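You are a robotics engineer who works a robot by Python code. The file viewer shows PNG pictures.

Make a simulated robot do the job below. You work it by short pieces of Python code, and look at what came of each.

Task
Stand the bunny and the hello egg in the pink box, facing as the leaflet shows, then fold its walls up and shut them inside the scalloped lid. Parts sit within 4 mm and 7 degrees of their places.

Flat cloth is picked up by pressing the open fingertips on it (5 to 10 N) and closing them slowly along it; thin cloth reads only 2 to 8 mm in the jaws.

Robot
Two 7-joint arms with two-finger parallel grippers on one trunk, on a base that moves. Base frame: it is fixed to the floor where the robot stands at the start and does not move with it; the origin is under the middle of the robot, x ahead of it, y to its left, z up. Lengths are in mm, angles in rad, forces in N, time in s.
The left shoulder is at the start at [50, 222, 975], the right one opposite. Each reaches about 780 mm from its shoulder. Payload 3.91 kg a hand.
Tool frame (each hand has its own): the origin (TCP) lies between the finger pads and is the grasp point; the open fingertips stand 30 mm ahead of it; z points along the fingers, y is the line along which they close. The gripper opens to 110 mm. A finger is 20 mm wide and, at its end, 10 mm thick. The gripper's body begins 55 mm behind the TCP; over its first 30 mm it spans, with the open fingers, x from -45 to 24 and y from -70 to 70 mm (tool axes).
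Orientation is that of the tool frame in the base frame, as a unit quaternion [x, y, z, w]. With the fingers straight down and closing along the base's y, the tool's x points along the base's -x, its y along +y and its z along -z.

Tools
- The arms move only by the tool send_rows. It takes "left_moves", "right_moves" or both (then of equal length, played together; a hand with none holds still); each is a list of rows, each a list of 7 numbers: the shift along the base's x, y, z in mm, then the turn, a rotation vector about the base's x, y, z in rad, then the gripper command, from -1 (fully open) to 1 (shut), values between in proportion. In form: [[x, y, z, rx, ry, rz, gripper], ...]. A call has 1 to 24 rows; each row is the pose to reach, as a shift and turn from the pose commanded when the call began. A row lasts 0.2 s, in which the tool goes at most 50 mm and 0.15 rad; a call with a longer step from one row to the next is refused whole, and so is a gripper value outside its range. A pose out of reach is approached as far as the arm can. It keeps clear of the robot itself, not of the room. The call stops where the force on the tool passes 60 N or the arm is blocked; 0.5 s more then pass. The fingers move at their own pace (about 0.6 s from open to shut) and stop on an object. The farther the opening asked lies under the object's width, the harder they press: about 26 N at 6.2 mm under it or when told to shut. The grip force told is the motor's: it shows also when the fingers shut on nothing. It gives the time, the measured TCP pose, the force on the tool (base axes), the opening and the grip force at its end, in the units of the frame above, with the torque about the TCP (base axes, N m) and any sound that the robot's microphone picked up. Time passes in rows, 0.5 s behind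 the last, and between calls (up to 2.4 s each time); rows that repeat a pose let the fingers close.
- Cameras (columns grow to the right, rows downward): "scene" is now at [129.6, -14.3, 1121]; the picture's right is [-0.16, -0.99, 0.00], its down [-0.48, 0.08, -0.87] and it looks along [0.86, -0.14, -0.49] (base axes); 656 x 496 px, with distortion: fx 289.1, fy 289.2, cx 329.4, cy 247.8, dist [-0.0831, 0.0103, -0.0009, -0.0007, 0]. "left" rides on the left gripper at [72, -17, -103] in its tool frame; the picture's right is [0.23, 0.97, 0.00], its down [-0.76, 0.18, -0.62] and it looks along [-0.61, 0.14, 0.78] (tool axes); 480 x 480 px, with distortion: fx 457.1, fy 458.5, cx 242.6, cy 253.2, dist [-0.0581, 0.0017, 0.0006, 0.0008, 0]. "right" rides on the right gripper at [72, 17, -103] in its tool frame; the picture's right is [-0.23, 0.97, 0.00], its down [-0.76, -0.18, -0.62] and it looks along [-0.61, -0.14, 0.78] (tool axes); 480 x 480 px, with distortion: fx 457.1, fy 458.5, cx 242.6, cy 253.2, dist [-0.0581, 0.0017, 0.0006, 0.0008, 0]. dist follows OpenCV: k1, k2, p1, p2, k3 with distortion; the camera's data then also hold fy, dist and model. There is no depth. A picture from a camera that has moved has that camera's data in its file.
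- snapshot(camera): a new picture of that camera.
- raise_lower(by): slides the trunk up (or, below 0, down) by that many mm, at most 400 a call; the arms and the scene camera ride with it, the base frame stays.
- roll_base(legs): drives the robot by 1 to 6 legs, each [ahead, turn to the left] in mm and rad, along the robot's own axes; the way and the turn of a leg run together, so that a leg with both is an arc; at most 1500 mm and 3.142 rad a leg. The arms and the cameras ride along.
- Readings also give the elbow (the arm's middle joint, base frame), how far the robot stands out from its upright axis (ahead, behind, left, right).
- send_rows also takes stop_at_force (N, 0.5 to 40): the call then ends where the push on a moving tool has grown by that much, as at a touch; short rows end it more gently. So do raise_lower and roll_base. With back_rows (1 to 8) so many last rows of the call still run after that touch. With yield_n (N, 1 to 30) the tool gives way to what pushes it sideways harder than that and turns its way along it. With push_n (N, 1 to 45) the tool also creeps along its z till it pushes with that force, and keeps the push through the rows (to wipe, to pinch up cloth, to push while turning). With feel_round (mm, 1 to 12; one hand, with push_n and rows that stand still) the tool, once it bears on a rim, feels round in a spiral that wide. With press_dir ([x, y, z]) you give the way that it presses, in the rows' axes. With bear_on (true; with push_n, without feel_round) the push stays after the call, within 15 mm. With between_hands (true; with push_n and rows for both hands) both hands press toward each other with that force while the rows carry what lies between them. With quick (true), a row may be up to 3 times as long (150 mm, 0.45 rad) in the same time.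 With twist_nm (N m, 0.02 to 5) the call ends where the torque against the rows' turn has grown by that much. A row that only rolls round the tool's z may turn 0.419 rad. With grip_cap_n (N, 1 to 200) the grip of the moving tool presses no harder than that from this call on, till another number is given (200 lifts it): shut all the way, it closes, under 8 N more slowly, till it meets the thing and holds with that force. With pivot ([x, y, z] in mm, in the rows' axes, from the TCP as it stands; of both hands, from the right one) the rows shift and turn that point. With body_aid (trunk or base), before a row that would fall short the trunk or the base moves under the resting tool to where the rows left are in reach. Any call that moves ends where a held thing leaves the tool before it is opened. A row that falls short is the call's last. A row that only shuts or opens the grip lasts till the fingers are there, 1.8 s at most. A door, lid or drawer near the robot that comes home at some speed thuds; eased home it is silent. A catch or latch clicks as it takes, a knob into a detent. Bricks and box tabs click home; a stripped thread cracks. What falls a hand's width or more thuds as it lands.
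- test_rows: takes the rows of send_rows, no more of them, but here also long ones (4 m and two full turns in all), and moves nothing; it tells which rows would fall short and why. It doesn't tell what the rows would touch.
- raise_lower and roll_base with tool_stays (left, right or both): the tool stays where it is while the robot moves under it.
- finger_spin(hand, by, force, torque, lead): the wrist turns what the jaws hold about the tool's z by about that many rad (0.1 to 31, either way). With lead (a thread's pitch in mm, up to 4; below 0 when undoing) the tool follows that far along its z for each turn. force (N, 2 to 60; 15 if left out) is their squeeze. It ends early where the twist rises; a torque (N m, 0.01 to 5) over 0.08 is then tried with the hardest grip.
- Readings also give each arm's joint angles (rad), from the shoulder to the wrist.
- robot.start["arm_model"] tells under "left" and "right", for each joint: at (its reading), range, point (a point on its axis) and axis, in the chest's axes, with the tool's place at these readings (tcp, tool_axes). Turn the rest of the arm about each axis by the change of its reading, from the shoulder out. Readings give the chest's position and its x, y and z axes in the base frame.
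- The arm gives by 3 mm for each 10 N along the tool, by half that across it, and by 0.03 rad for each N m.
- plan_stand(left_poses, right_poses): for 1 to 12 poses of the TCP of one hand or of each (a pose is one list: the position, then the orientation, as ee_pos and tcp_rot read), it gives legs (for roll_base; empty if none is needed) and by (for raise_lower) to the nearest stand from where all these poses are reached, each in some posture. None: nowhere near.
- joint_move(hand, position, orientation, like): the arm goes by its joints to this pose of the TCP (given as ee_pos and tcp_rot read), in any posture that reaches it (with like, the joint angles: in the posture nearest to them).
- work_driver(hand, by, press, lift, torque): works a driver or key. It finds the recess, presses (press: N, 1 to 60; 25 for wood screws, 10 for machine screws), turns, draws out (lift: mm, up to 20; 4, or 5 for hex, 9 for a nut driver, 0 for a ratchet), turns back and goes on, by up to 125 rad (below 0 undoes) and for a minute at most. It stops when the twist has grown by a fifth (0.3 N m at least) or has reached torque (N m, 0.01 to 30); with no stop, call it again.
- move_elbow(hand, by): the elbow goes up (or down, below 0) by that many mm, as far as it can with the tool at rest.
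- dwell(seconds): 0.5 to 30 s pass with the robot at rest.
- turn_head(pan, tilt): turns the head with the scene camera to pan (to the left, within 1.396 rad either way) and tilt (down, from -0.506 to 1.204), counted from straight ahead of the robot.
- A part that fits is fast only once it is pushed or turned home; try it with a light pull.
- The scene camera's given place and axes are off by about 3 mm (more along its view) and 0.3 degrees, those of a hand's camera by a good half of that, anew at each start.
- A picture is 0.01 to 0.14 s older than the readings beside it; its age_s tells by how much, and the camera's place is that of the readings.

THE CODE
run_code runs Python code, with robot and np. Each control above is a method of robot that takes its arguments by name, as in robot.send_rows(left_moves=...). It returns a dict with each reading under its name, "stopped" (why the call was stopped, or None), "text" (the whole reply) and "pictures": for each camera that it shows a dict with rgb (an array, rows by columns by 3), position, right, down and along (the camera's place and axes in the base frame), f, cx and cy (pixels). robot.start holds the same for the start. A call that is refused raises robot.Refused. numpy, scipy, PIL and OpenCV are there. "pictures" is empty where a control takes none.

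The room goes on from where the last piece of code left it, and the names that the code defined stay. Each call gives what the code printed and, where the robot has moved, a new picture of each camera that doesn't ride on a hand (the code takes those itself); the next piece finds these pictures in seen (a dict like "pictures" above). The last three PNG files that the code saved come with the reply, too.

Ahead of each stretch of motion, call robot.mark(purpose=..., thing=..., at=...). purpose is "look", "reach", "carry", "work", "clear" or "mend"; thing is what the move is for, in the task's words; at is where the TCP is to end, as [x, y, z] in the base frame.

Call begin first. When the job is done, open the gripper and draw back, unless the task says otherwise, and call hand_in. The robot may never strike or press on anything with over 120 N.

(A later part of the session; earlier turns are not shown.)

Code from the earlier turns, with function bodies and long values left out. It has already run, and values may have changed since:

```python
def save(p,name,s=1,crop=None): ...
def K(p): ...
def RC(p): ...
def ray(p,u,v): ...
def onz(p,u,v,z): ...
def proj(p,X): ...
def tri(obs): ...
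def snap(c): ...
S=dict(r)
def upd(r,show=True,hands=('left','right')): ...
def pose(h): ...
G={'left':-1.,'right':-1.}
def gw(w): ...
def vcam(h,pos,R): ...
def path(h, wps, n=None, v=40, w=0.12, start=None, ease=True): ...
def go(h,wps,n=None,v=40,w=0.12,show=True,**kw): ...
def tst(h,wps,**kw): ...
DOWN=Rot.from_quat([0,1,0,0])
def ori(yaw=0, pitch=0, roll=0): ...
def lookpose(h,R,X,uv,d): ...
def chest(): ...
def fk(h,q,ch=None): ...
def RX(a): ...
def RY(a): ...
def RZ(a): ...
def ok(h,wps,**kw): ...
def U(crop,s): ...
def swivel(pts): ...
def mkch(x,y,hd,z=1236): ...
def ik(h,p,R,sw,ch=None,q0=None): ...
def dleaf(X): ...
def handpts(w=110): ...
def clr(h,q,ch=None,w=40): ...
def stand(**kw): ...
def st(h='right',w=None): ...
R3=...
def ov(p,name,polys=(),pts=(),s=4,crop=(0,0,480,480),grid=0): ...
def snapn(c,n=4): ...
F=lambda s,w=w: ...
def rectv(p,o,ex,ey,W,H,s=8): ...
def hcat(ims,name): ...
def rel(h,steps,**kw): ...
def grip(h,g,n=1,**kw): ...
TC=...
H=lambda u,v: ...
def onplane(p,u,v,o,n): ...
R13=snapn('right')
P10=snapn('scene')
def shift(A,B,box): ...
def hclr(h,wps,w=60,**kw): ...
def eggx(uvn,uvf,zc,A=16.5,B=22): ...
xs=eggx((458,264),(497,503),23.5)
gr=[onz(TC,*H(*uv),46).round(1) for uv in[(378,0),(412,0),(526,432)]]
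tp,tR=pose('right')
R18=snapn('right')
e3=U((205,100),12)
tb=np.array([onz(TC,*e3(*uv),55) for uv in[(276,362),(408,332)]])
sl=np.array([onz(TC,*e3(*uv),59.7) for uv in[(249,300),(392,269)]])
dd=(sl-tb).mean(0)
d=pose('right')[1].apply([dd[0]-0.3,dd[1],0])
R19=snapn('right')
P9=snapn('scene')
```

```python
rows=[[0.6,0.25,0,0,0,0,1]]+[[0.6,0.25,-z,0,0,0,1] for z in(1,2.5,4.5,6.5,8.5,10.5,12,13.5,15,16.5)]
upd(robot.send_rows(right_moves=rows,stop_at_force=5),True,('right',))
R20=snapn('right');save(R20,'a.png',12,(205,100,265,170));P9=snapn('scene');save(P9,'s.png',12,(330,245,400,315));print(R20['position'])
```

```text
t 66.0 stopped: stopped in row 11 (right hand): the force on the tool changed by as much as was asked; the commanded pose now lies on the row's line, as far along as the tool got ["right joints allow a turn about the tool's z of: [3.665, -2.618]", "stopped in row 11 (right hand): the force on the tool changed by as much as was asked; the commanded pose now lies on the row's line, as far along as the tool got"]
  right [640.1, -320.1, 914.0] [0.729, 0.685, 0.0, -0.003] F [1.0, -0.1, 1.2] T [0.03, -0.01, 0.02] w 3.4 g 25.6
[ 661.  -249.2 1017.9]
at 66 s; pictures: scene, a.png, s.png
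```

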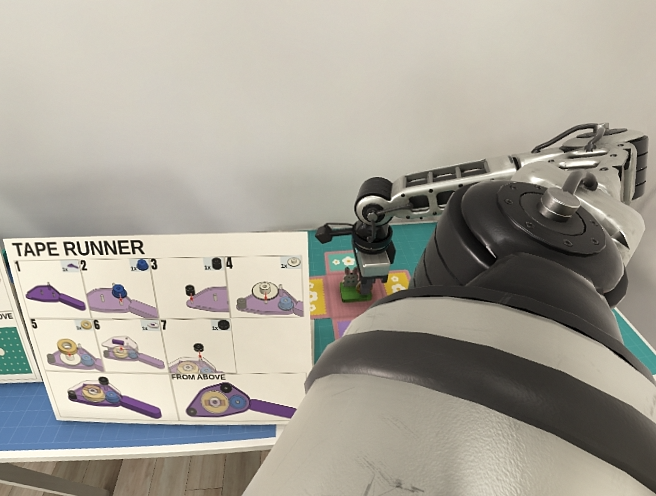

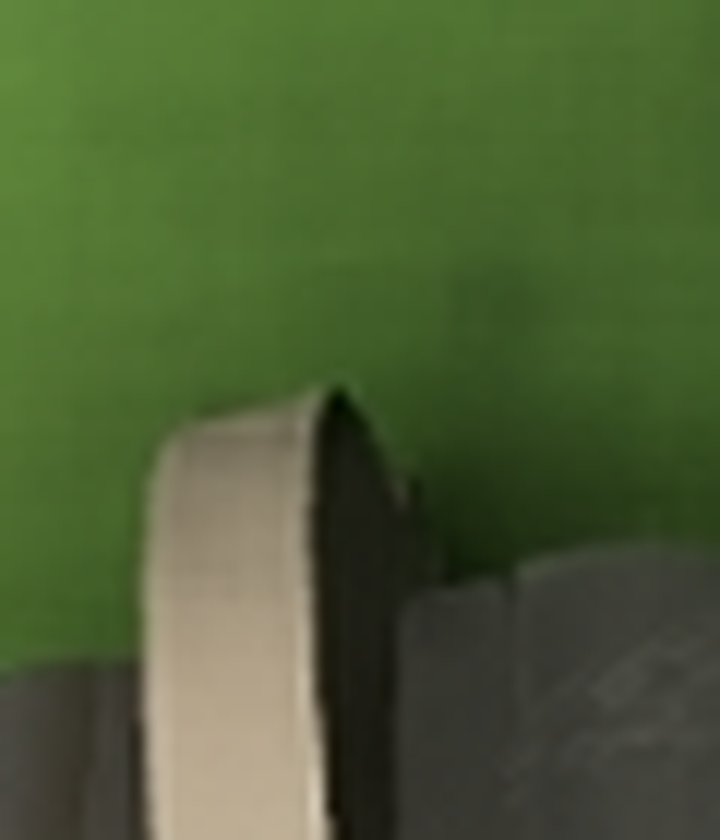

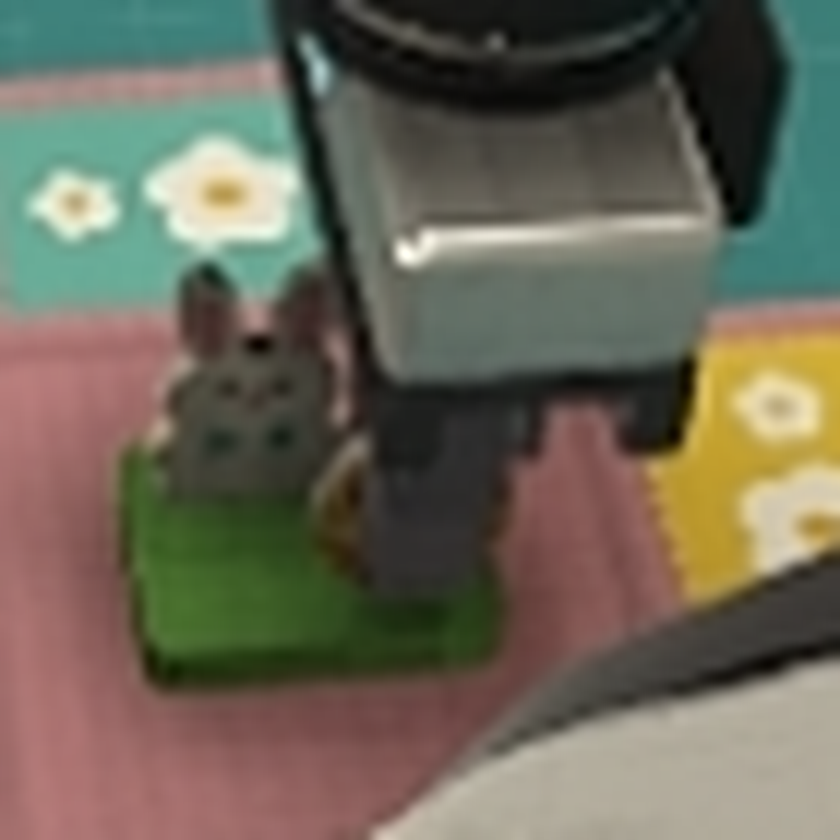

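```python
robot.mark(purpose='clear',thing='hello egg',at=[640,-322,990])
grip('right',gw(14))
rel('right',[([0,-1,35],),([0,-2,75],None,gw(14))],v=25)
R21=snapn('right');save(R21,'r.png',2);P12=snapn('scene');save(P12,'s.png',12,(325,245,395,315))
print('flower',shift(P10,P12,(326,252,343,270)),'leaflet',shift(P10,P12,(240,260,300,310)),'yellow',shift(P10,P12,(313,278,330,316)))
for z in(858,860):
  print(z,[onz(R13,*H(*uv),z).round(1)[:2] for uv in[(120,301),(807,145),(517,498),(153,58),(315,438),(683,364)]])
print([onz(R13,*H(*uv),871).round(1)[:2] for uv in[(324,175),(381,345),(513,125),(552,315),(345,134),(478,101),(410,361),(530,338)]])
```

```text
t 66.5 stopped: None ["right joints allow a turn about the tool's z of: [3.665, -2.618]"]
  right [640.0, -320.1, 913.9] [0.729, 0.685, 0.0, -0.003] F [-0.2, 0.3, 0.3] T [0.0, -0.01, -0.01] w 14.3 g 0.0
t 67.9 stopped: None ["right joints allow a turn about the tool's z of: [3.491, -2.618]"]
  right [637.9, -322.0, 988.9] [0.729, 0.685, 0.0, -0.003] F [-0.6, -0.2, -0.4] T [-0.02, 0.0, -0.01] w 14.3 g 0.1
flower [-0.47  0.53] leaflet [0.03 0.23] yellow [-0.49  0.  ]
858 [array([ 553.7, -301.1]), array([ 750.4, -313.7]), array([ 645.6, -405.1]), array([ 595.8, -244.6]), array([ 589.6, -362.6]), array([ 708. , -369.9])]
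860 [array([ 554.8, -300.4]), array([ 749.9, -313. ]), array([ 645.9, -403.6]), array([ 596.6, -244.4]), array([ 590.4, -361.5]), array([ 707.9, -368.6])]
[array([ 628.9, -281.4]), array([ 625.7, -331. ]), array([ 678.1, -283.5]), array([ 674.6, -336. ]), array([ 637.8, -273.5]), array([ 671.5, -275.6]), array([ 631.9, -338.3]), array([ 666.9, -341.1])]
at 68 s; pictures: scene, r.png, s.png
```

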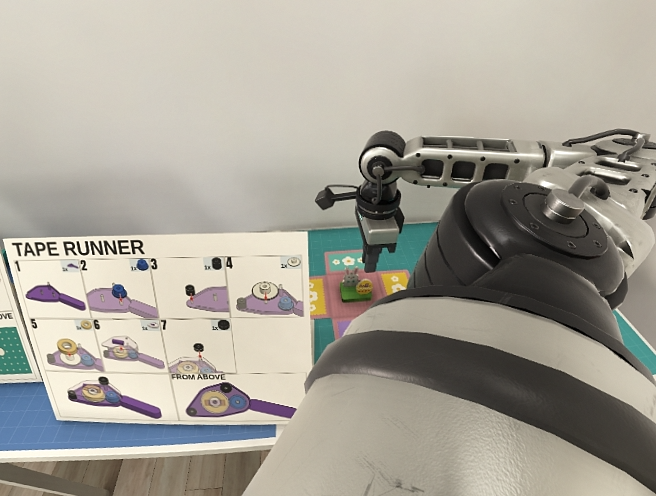

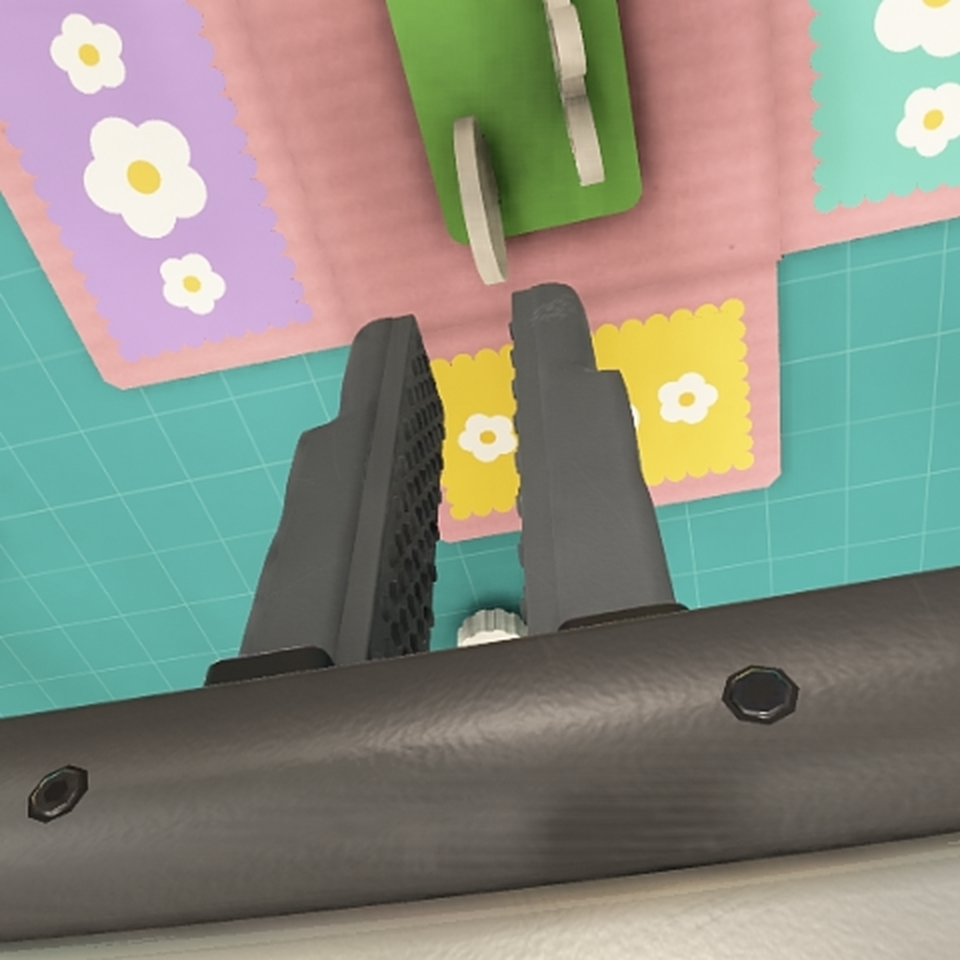

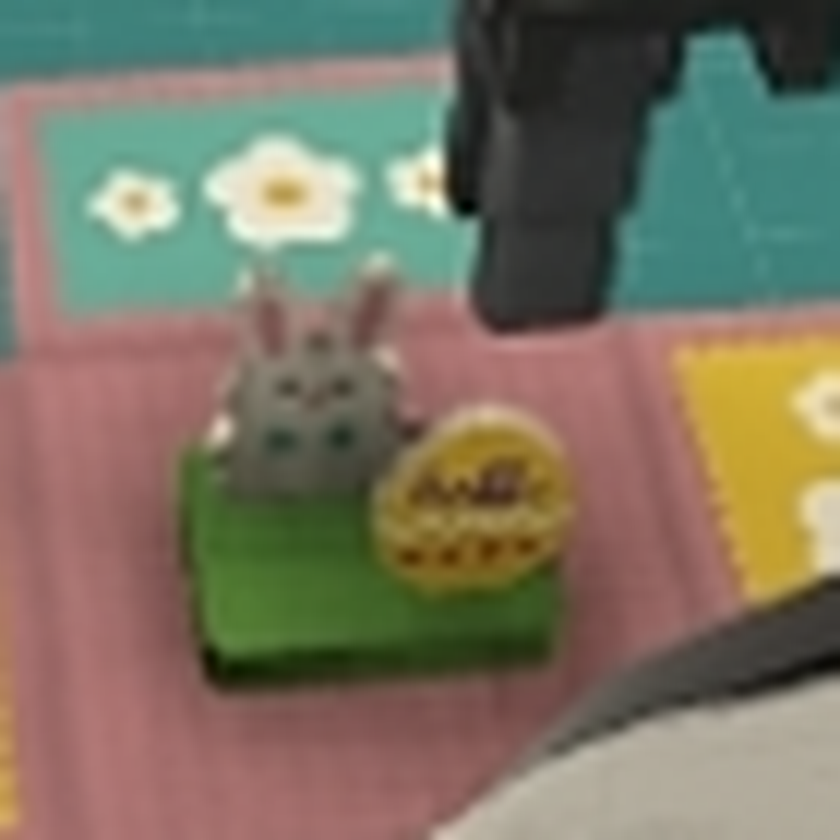

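```python
BC=np.array([652,-306.3,0]);BA=-3.6
def B(x,y,z): return BC+RZ(BA).apply([x,y,z])
print([RZ(-BA).apply(onz(R13,*H(*uv),859)-BC).round(1) for uv in[(945,290),(958,80),(0,305),(85,462),(402,603),(684,557),(110,473),(925,312),(384,590),(694,540)]])
Rb=RZ(BA)*RY(-1)*DOWN
wp=[(B(90,0,985),RZ(-35)*DOWN,gw(40)),(B(154,0,915),Rb,gw(44))]
print(hclr('right',wp))
if ok('right',wp) and min(hclr('right',wp))>20:
    robot.mark(purpose='reach',thing='back wall of the pink box',at=list(map(float,B(152,0,888))))
    go('right',wp);st()
    R22=snapn('right');save(R22,'r.png',2);print(R22['position'])
```

```text
[array([137.1, -51.6, 859. ]), array([136.9,   7.7, 859. ]), array([-133.6,    7. ,  859. ]), array([-136.5,  -50.8,  859. ]), array([ -52. , -136.9,  859. ]), array([  52.5, -137.8,  859. ]), array([-130.4,  -56.9,  859. ]), array([131.7, -57.6, 859. ]), array([ -56.5, -129. ,  859. ]), array([  56.7, -130.7,  859. ])]
[46, 49, 52, 57, 64, 72, 81, 92, 105, 119, 132, 142, 155, 169, 178]
t 71.4 stopped: None ["right joints allow a turn about the tool's z of: [5.236, -0.698]"]
  right [806.9, -315.9, 914.9] [0.031, 0.999, 0.0, 0.008] F [0.3, -0.6, 0.0] T [0.0, 0.0, -0.01] w 44.5 g 0.1
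  q [1.562, 1.597, -2.002, 1.492, -1.546, 1.119, -2.306] elbow [600.2, -484.3, 1229.3] {'upper': 168, 'fore': 199, 'wrist': 221, 'hand': 179, 'sw': -71} chest z 1235.6
[ 734.6 -294.4 1017.4]
at 71 s; pictures: scene, r.png
```

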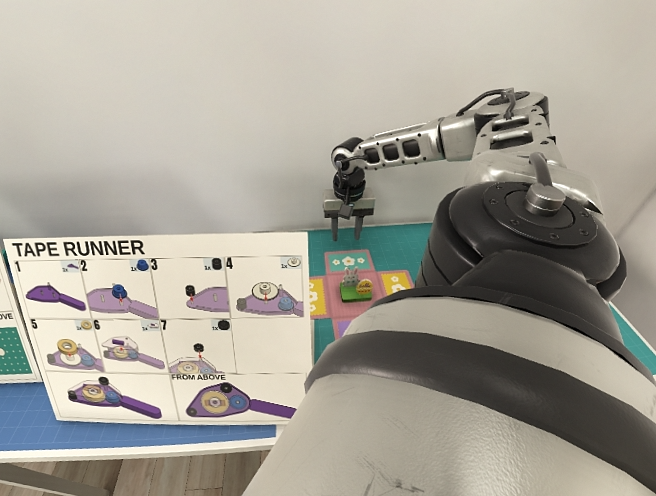

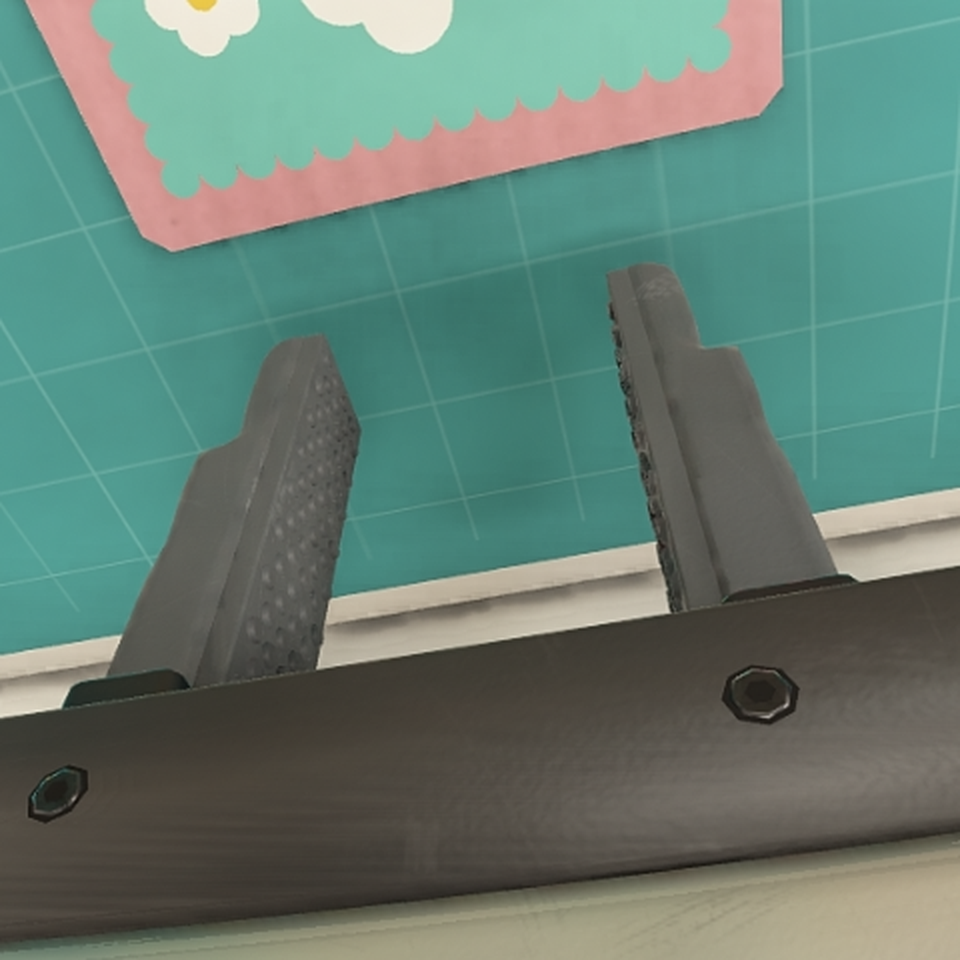

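```python
E=np.array([onz(TC,*H(*uv),55.5) for uv in[(173,251),(760,116),(140,235),(782,86)]]);print(E.round(1))
fw=RZ(BA).apply([-1,0,0]);dx=E[:2,0].min()-14
rel('right',[(fw*dx+[0,0,-19],)],v=10)
rel('right',[([0,0,-16],)],n=12,stop_at_force=2.5)
R23=snapn('right');save(R23,'r.png',4,(60,60,440,260));print(R23['position'])
```

```text
[[ 20.4 -52.7  55.5]
 [ 20.   53.2  55.5]
 [ 24.7 -57.2  55.5]
 [ 24.1  57.1  55.5]]
t 72.4 stopped: None ["right joints allow a turn about the tool's z of: [5.236, -0.698]"]
  right [800.9, -317.4, 896.2] [0.032, 0.999, 0.0, 0.009] F [0.0, 0.3, 0.3] T [-0.01, 0.03, 0.02] w 44.5 g 0.1
t 74.4 stopped: stopped in row 7 (right hand): the force on the tool changed by as much as was asked; the commanded pose now lies on the row's line, as far along as the tool got ["right joints allow a turn about the tool's z of: [5.236, -0.698]", "stopped in row 7 (right hand): the force on the tool changed by as much as was asked; the commanded pose now lies on the row's line, as far along as the tool got"]
  right [801.4, -315.3, 889.8] [0.032, 0.999, 0.0, 0.009] F [-0.7, -0.4, 0.0] T [0.0, 0.03, -0.02] w 44.5 g 0.0
[ 728.7 -295.   991.3]
at 74 s; pictures: scene, r.png
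```

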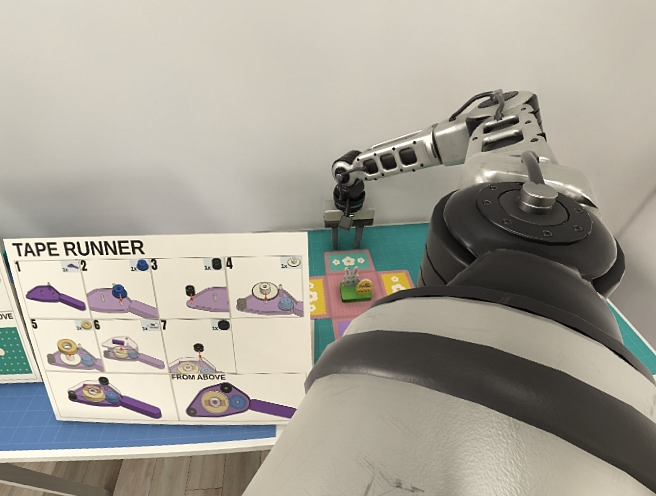

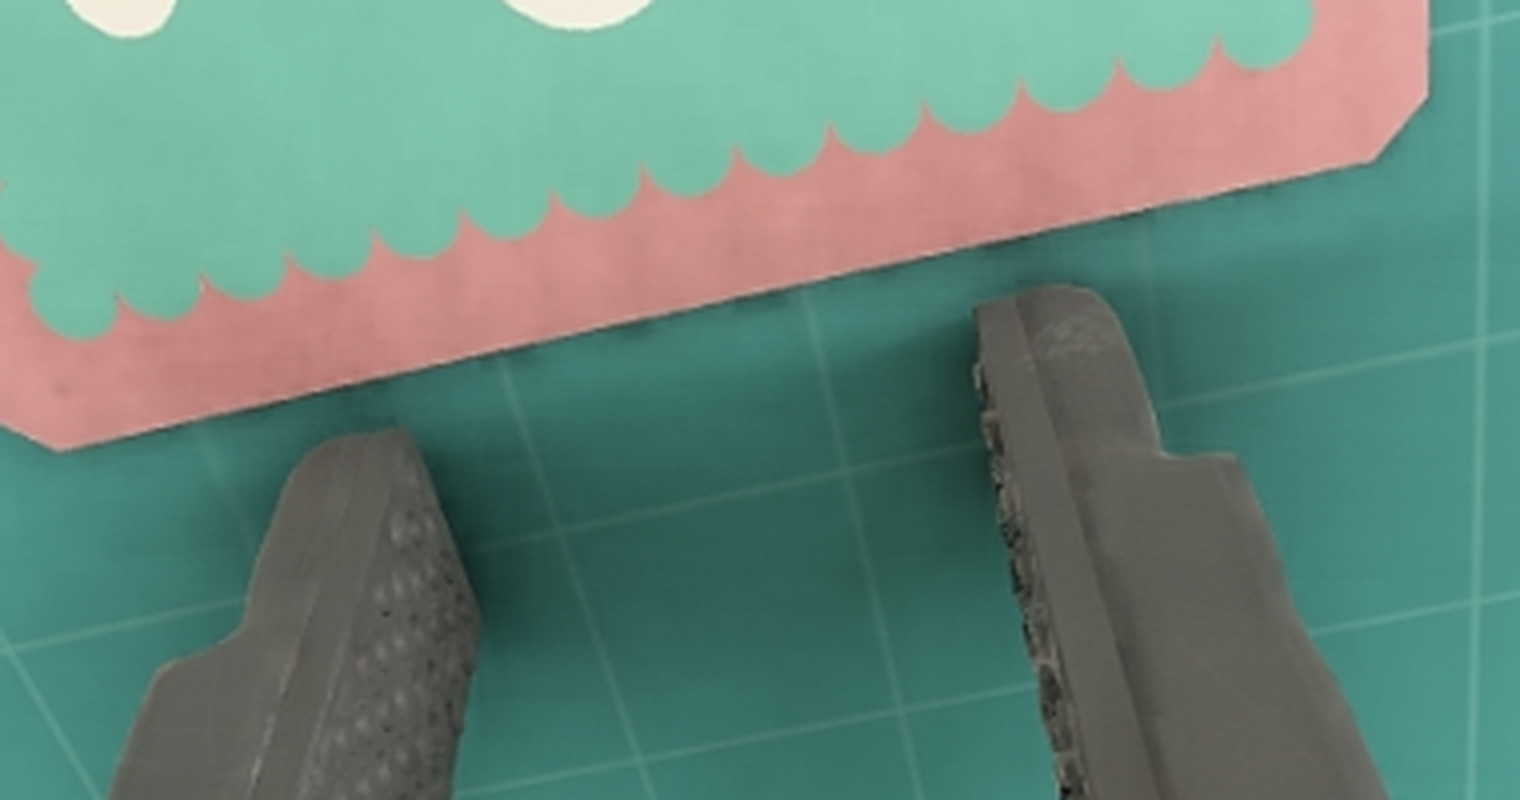

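```python
e4=U((60,60),4)
E=np.array([onz(TC,*e4(*uv),28.7) for uv in[(61,451),(1374,160)]]);print(E.round(1))
gap=E[:,0].mean()-10
def rows_fz(fw,L,g): return [[float(fw[0]*a_),float(fw[1]*a_),float(z),0,0,0,g] for a_,z in L]
robot.mark(purpose='work',thing='fold the back wall up',at=list(map(float,B(70,0,965))))
L=[(gap*.5,-0.4),(gap,-0.4),(gap+1.5,-0.4),(gap+2.5,2),(gap+3.8,7),(gap+5.5,14)]
upd(robot.send_rows(right_moves=rows_fz(fw,L,G['right'])),True,('right',))
R24=snapn('right');save(R24,'r.png',3,(20,20,480,280));print(R24['position']);P13=snapn('scene');save(P13,'s.png',8,(305,225,415,325))
print('block',shift(P12,P13,(338,270,376,305)))
```

```text
[[ 15.1 -51.2  28.7]
 [ 15.2  53.4  28.7]]
t 75.9 stopped: None ["right joints allow a turn about the tool's z of: [5.236, -0.698]"]
  right [792.5, -313.7, 904.1] [0.032, 0.999, 0.0, 0.009] F [-0.2, 0.6, 0.3] T [-0.03, -0.03, -0.03] w 44.5 g 0.0
[ 717.8 -294.8 1004.9]
block [0.55 1.51]
at 76 s; pictures: scene, r.png, s.png
```

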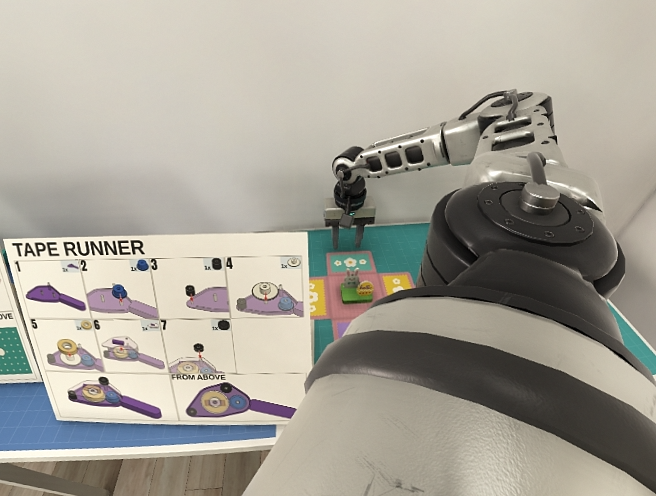

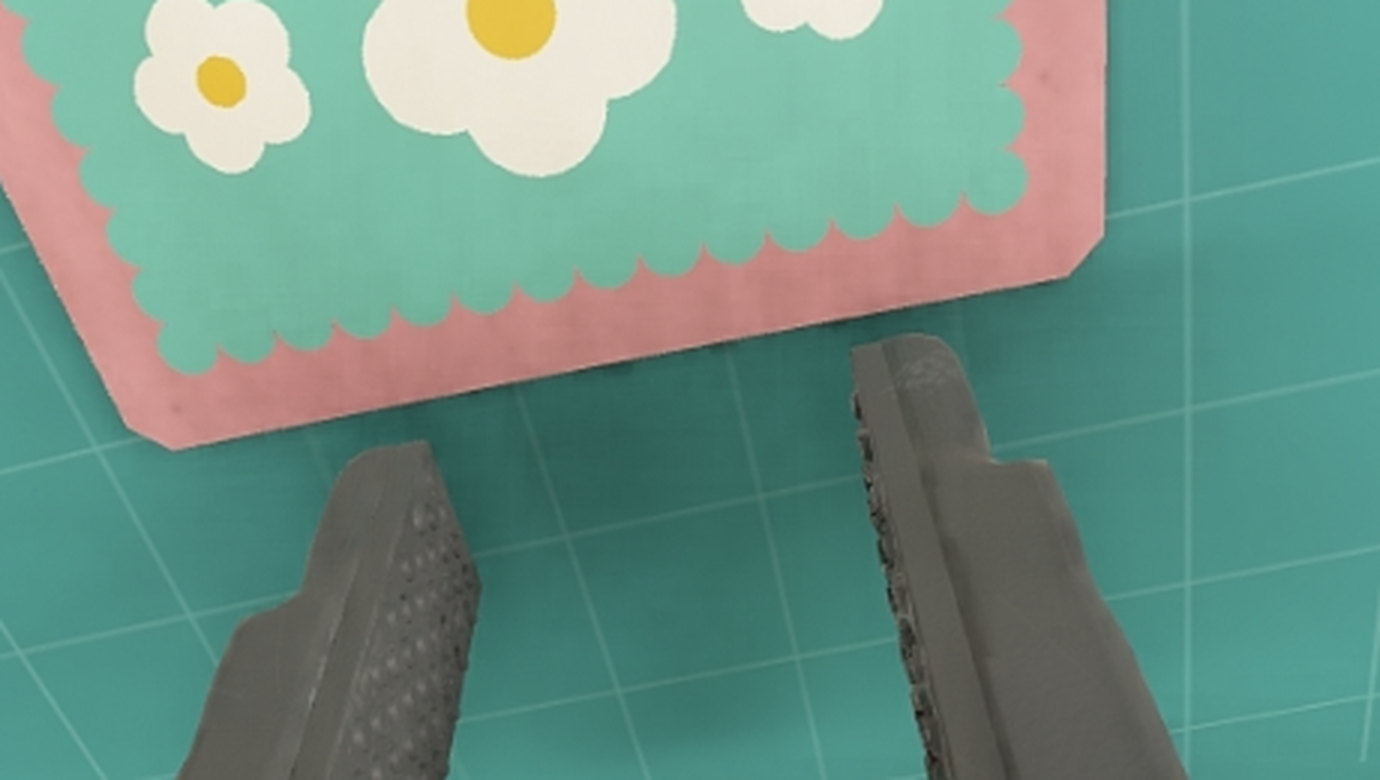

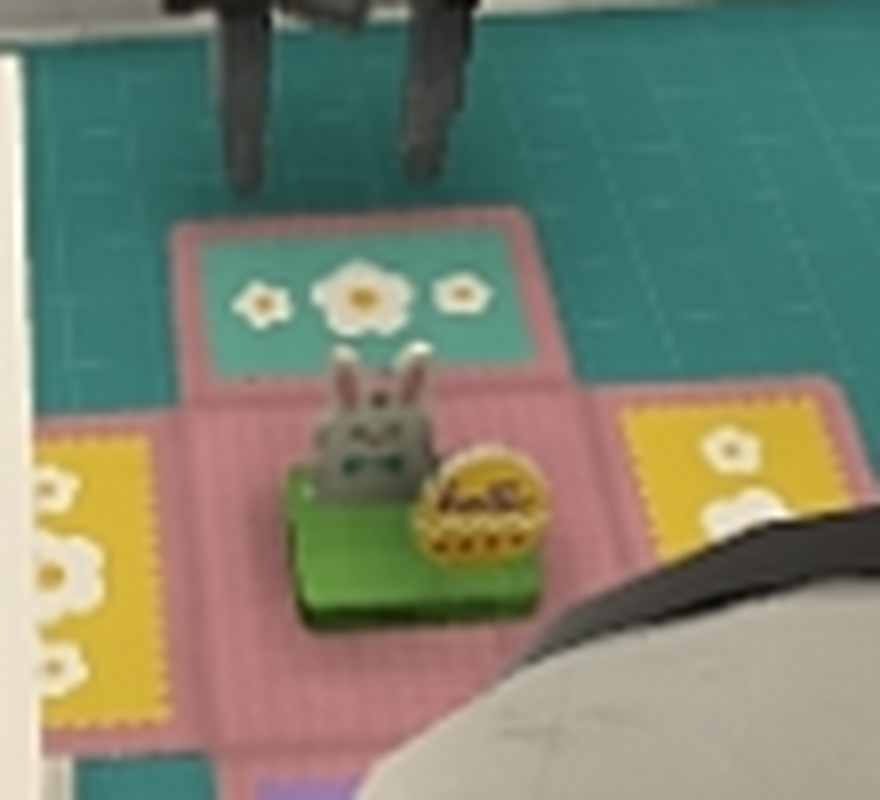

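```python
e5=U((20,20),3)
for z in(41,42,43,44):
    E=np.array([onz(TC,*e5(*uv),z) for uv in[(176,450),(1068,275)]]);print(E.round(1).tolist(),np.linalg.norm(E[0]-E[1]))
print('grid before',[onz(TC,*e4(*uv),30.2).round(1) for uv in[(562,530),(848,470)]])
print('grid after',[onz(TC,*e5(*uv),44.2).round(1) for uv in[(568,537),(763,496)]])
print('leaflet',shift(P12,P13,(240,260,300,310)),'yellow',shift(P12,P13,(313,278,330,316)),'yellow r',shift(P12,P13,(385,268,410,287)))
def top(p,c,z,W=200,Hh=200,s=5): return rectv(p,[c[0],c[1],z],[0,-1,0],[1,0,0],W,Hh,s)
hcat([top(R3,(620,-190),860,160,160),top(snapn('scene'),(620,-230),860,160,160)],'a.png')
```

```text
[[10.5, -56.0, 41.0], [7.9, 47.8, 41.0]] 103.80307854770204
[[10.1, -56.5, 42.0], [7.5, 48.0, 42.0]] 104.52393325983887
[[9.6, -57.0, 43.0], [7.1, 48.2, 43.0]] 105.24478797197568
[[9.2, -57.5, 44.0], [6.6, 48.4, 44.0]] 105.96564268411251
grid before [array([ -2.4, -13.8,  30.2]), array([-2.3, 10.7, 30.2])]
grid after [array([-13.7, -14.8,  44.2]), array([-13.5,  10.2,  44.2])]
leaflet [0.02 0.32] yellow [0.55 0.71] yellow r [1.52 2.75]
at 76 s; pictures: a.png
```

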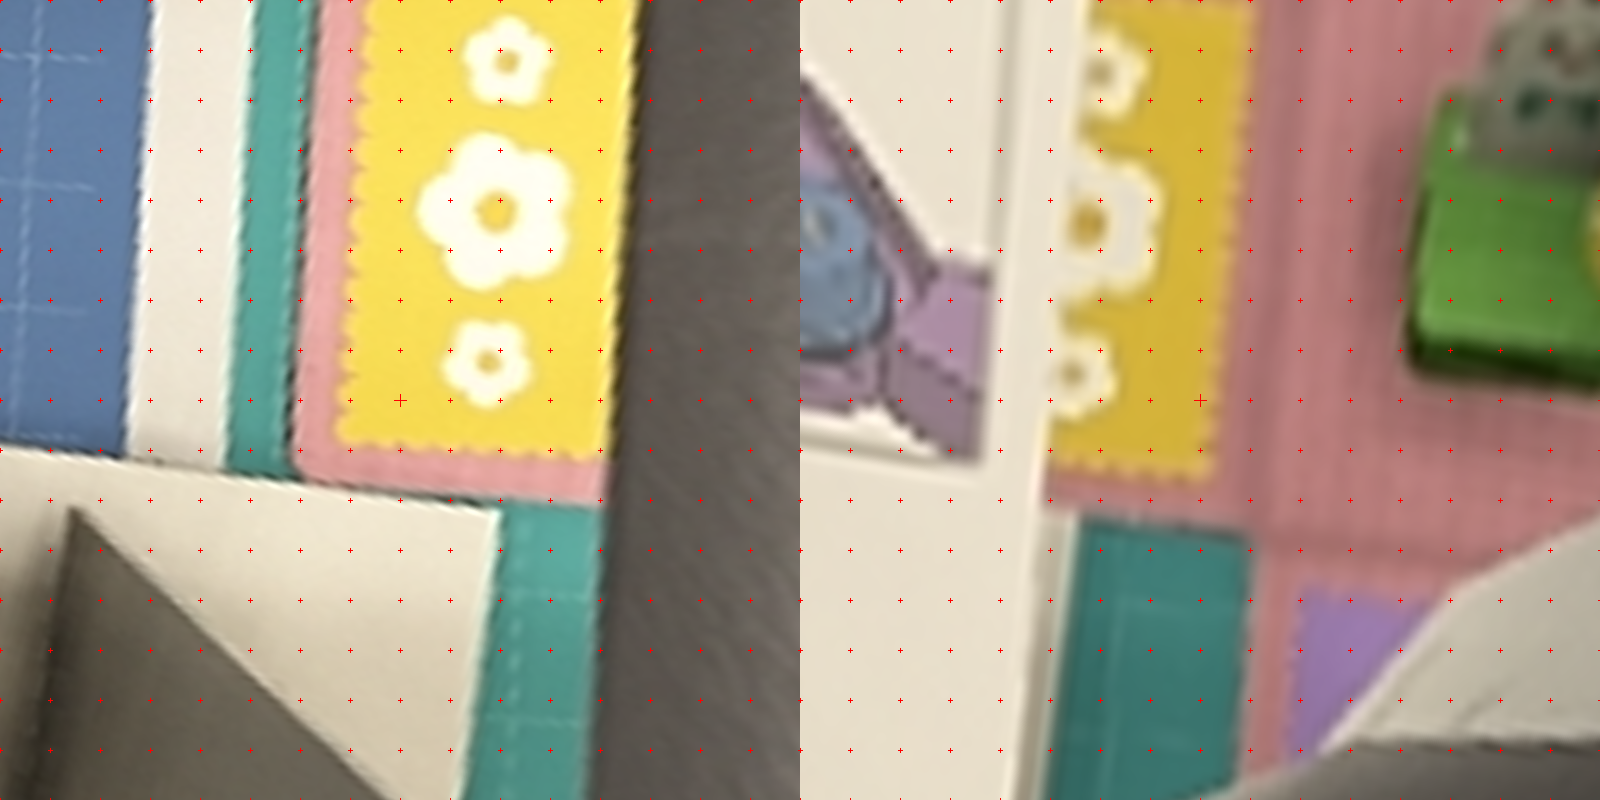

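```python
BC=np.array([647.5,-307.7,0]);BA=-5.0
for hd in(25,):
  ch=mkch(163,-200,hd)
  for p,yaw in((B(-152,0,889),BA),(B(-50,0,965),BA),(B(175,0,889),BA),(B(20,152,889),BA-90),(B(0,-152,889),BA-90)):
    q,e_=ik('right',p,RZ(yaw)*DOWN,-80,ch,q0=S['right_joint angles']);print(hd,p.round(),q.round(2),round(e_,1),clr('right',q,ch))
robot.mark(purpose='reach',thing='front wall of the pink box',at=list(map(float,B(-152,0,889))))
rel('right',[([0,-10,35],)],v=25)
upd(robot.roll_base(legs=[[0,-0.44]]),True,('right',));print(S['robot x, y, heading'])
upd(robot.turn_head(pan=-0.7,tilt=0.85),False)
Rf=RZ(BA)*RY(0.7)*DOWN
wp=[(B(-140,-70,935),),(B(-156,-3,912),Rf)]
wp[0]=(wp[0][0],RZ(-10)*DOWN)
print(hclr('right',wp,w=44))
if ok('right',wp) and min(hclr('right',wp,w=44))>12:
    go('right',wp);st()
    R25=snapn('right');save(R25,'r.png',2);print(R25['position'])
    P14=snapn('scene');save(P14,'s.png',5,(230,160,430,340))
```

```text
25 [ 496. -294.  889.] [ 1.28  1.13 -1.96  2.35 -2.14  1.22 -1.27] 0.0 {'upper': 254, 'fore': 54, 'wrist': 48, 'hand': 23, 'sw': -80}
25 [ 598. -303.  965.] [ 1.62  1.2  -1.92  2.14 -1.73  1.3  -1.66] 0.0 {'upper': 264, 'fore': 66, 'wrist': 58, 'hand': 41, 'sw': -80}
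25 [ 822. -323.  889.] [ 1.31  0.75 -1.67  0.89 -1.55  1.23 -2.47] 0.0 {'upper': 190, 'fore': 187, 'wrist': 243, 'hand': 206, 'sw': -80}
25 [ 681. -158.  889.] [ 1.39  0.6  -1.82  1.44 -1.68  1.2  -0.17] 0.0 {'upper': 159, 'fore': 55, 'wrist': 74, 'hand': 91, 'sw': -80}
25 [ 634. -459.  889.] [ 0.01  1.47 -0.48  1.89 -1.83  1.16 -0.65] 0.0 {'upper': 274, 'fore': 224, 'wrist': 221, 'hand': 178, 'sw': -78}
t 77.0 stopped: None ["right joints allow a turn about the tool's z of: [5.236, -0.698]"]
  right [790.8, -326.0, 938.6] [0.032, 0.999, 0.0, 0.009] F [-0.2, 0.0, 0.2] T [-0.02, 0.01, 0.01] w 44.5 g 0.0
t 78.9 stopped: None []
  right [681.2, -574.6, 939.0] [0.245, 0.969, -0.001, 0.009] F [-0.2, -0.5, 0.6] T [-0.02, 0.02, -0.02] w 44.5 g 0.0
[164.7, -198.8, 0.457]
[279, 250, 222, 198, 165, 133, 105, 77, 43, 26]
t 82.6 stopped: None ["right joints allow a turn about the tool's z of: [4.363, -1.745]"]
  right [491.1, -299.6, 913.1] [0.045, 0.999, 0.001, -0.007] F [0.3, 0.0, 0.9] T [-0.03, 0.02, -0.02] w 44.5 g 0.1
  q [1.384, 1.199, -2.0, 2.423, -2.079, 1.236, -1.278] elbow [533.3, -567.3, 1204.9] {'upper': 256, 'fore': 63, 'wrist': 54, 'hand': 28, 'sw': -79} chest z 1234.5
[ 422.2 -277.5 1015.8]
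at 83 s; pictures: scene, r.png, s.png
```

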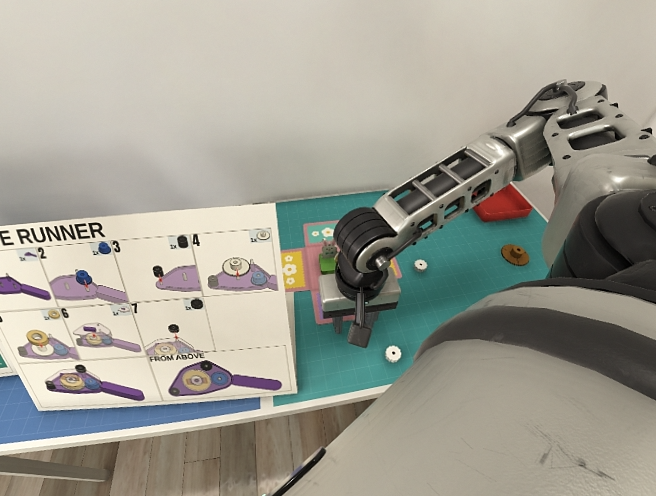

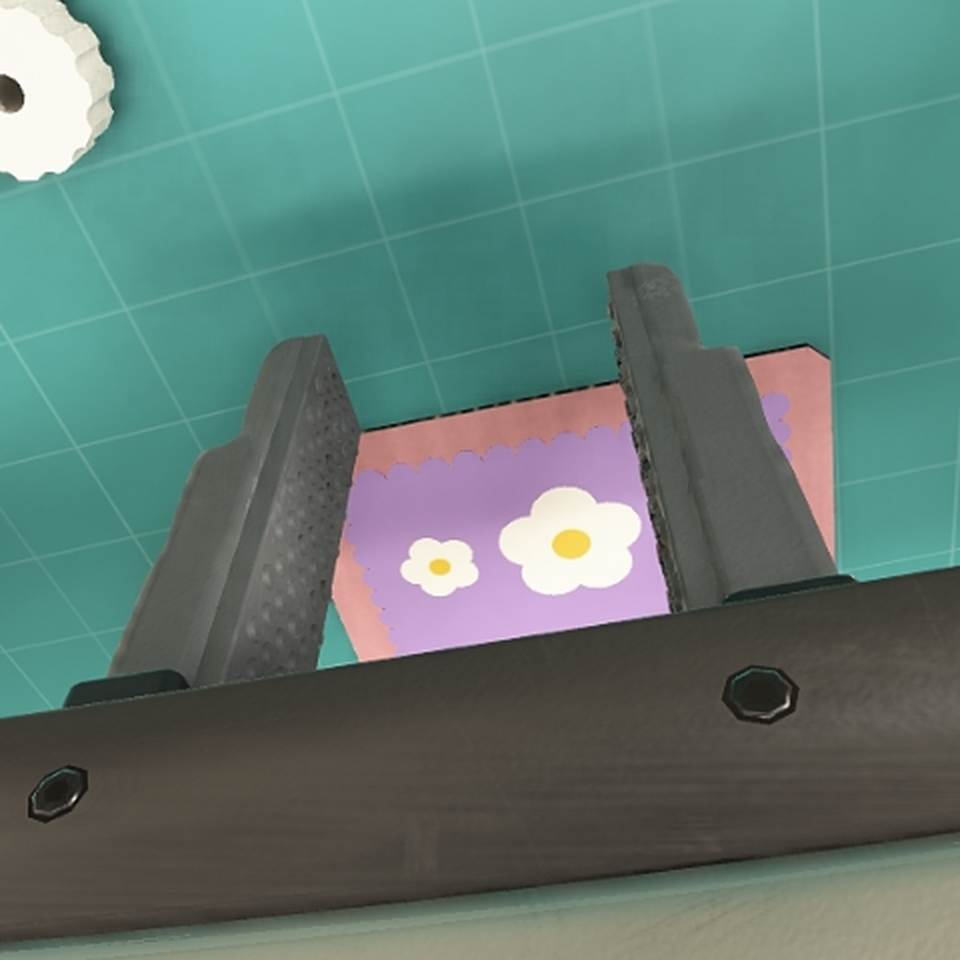

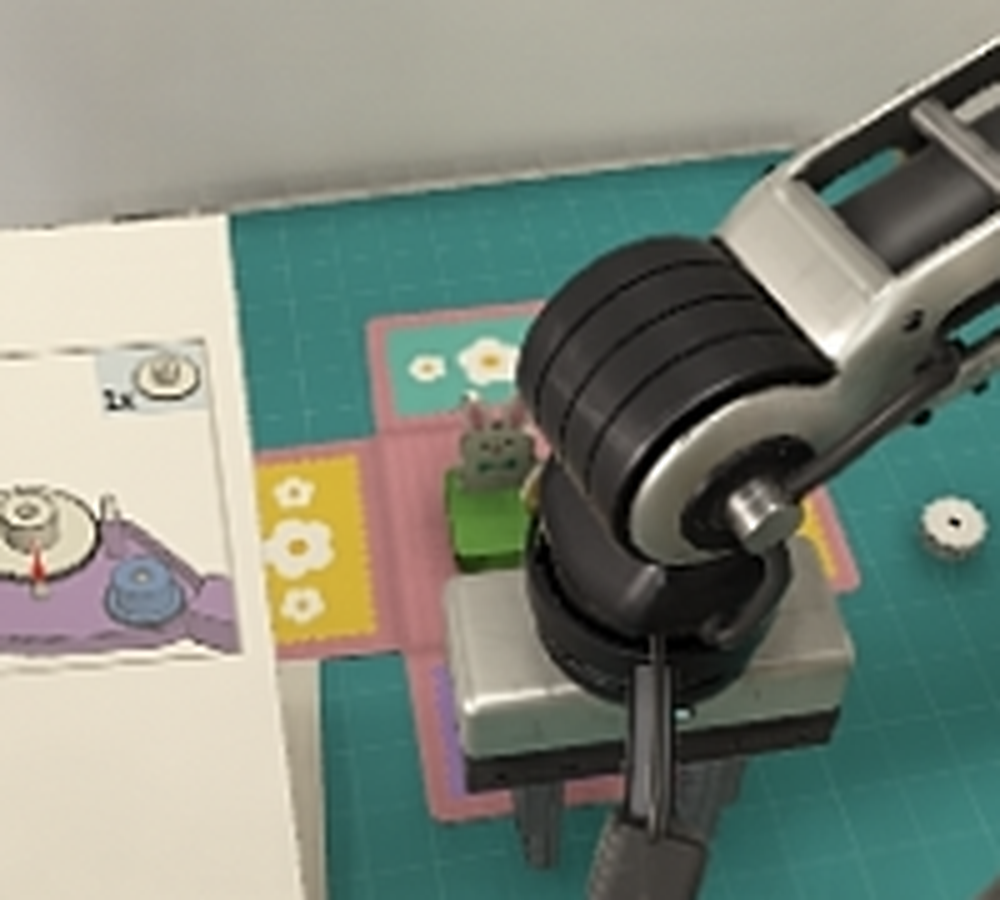

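```python
E=np.array([onz(TC,*H(*uv),52.7) for uv in[(362,432),(806,347),(571,544)]]);print(E.round(1))
ang=np.degrees(np.arctan2(E[1,0]-E[0,0],E[1,1]-E[0,1]));print(ang)
d=pose('right')[1].apply([E[:2,0].mean()+15,E[2,1]-1,0]);d[2]=0;print(d)
rel('right',[(d+[0,0,-20],RZ(ang))],v=10)
rel('right',[([0,0,-10],)],n=10,stop_at_force=2.5);st()
R26=snapn('right');save(R26,'r.png',5,(150,140,450,320));print(R26['position'])
```

```text
[[-23.8 -30.2  52.7]
 [-24.4  59.   52.7]
 [-63.3   6.3  52.7]]
-0.37670530785491985
[9.527 4.468 0.   ]
t 83.7 stopped: None ["right joints allow a turn about the tool's z of: [4.363, -1.92]"]
  right [502.3, -294.0, 892.3] [0.046, 0.999, 0.003, -0.007] F [0.2, 0.0, 0.0] T [-0.02, 0.0, 0.01] w 44.5 g 0.1
t 85.1 stopped: stopped in row 4 (right hand): the force on the tool changed by as much as was asked; the commanded pose now lies on the row's line, as far along as the tool got ["right joints allow a turn about the tool's z of: [4.363, -1.92]", "stopped in row 4 (right hand): the force on the tool changed by as much as was asked; the commanded pose now lies on the row's line, as far along as the tool got"]
  right [500.9, -293.2, 889.8] [0.046, 0.999, 0.003, -0.007] F [-0.2, -1.8, 0.1] T [0.0, -0.04, 0.02] w 44.6 g 0.1
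  q [1.339, 1.152, -2.007, 2.339, -2.107, 1.185, -1.288] elbow [536.9, -557.9, 1197.0] {'upper': 251, 'fore': 52, 'wrist': 47, 'hand': 22, 'sw': -78} chest z 1234.5
[ 433.1 -270.1  995.3]
at 85 s; pictures: scene, r.png
```

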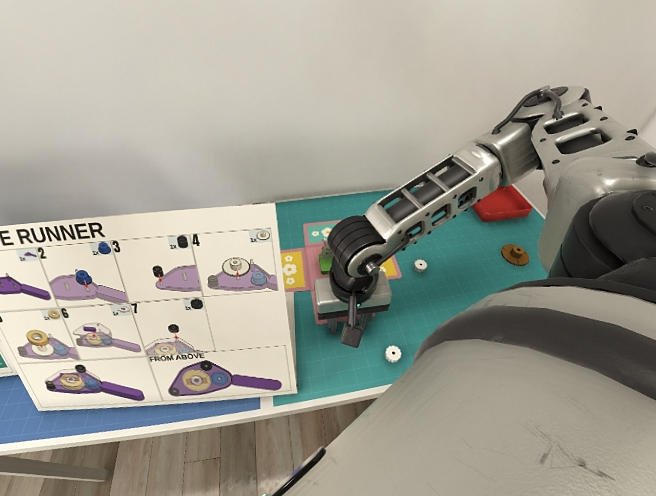

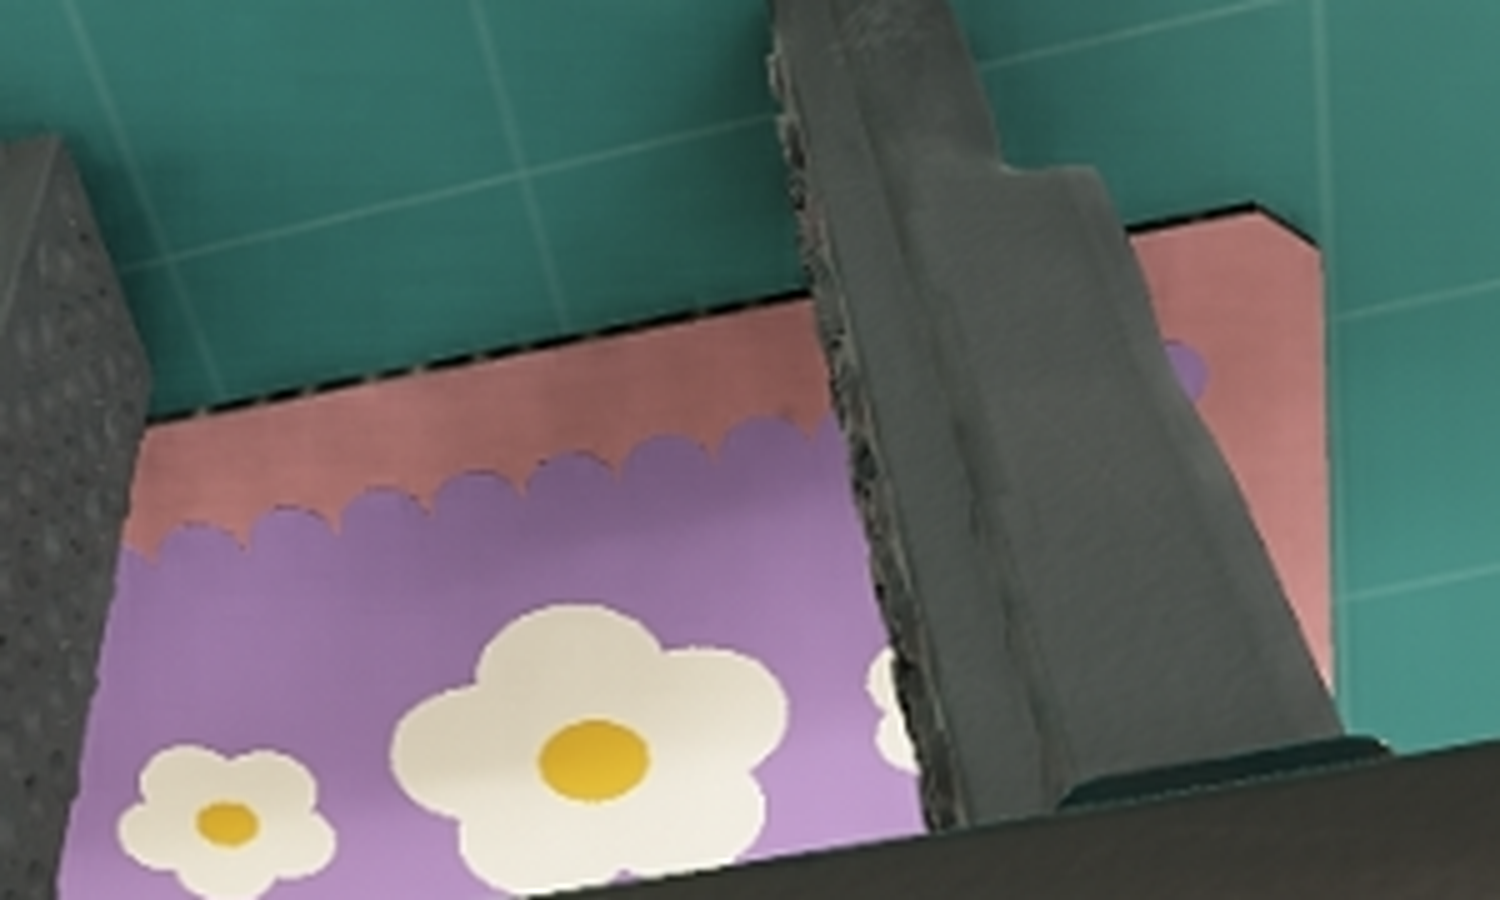

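```python
e6=U((150,140),5)
E=np.array([onz(TC,*e6(*uv),28.9) for uv in[(147,429),(1255,211)]]);print(E.round(1));gap=-10-E[:,0].mean()
def arcL(gap,ths,ex,R_=78.5):
    return [(gap+e_+R_*(1-np.cos(np.radians(t))),R_*np.sin(np.radians(t))) for t,e_ in zip(ths,ex)]
fw=RZ(-5.3).apply([1,0,0])
L=[(gap*.5,-0.7),(gap+1.5,-0.7)]+arcL(gap,[2,6,12,20,29,38,47,55,61],[5.5,10,14,17.5,20,22,23.5,25,26.5])
L+=[(L[-1][0]+6,L[-1][1]),(L[-1][0]+10,L[-1][1]-1)]
print(np.round(L,1).tolist())
robot.mark(purpose='work',thing='fold the front wall up',at=list(map(float,B(-45,0,957))))
upd(robot.send_rows(right_moves=rows_fz(fw,L,G['right'])),True,('right',));st()
R27=snapn('right');save(R27,'r.png',2);print(R27['position']);P15=snapn('scene');save(P15,'s.png',5,(230,160,430,340))
```

```text
[[-13.  -24.6  28.9]
 [-12.8  52.1  28.9]]
[[1.4, -0.7], [4.4, -0.7], [8.4, 2.7], [13.3, 8.2], [18.6, 16.3], [25.1, 26.8], [32.7, 38.1], [41.5, 48.3], [51.3, 57.4], [61.4, 64.3], [69.8, 68.7], [75.8, 68.7], [79.8, 67.7]]
t 88.0 stopped: None ["right joints allow a turn about the tool's z of: [4.538, -1.396]"]
  right [579.4, -300.5, 957.7] [0.045, 0.999, 0.004, -0.007] F [-0.1, -0.6, -0.3] T [-0.02, 0.02, -0.04] w 44.5 g 0.1
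  q [1.522, 1.243, -1.855, 2.201, -1.768, 1.309, -1.616] elbow [525.8, -577.9, 1226.5] {'upper': 260, 'fore': 57, 'wrist': 51, 'hand': 33, 'sw': -82} chest z 1234.5
[ 510.2 -278.  1062.1]
at 88 s; pictures: scene, r.png, s.png
```

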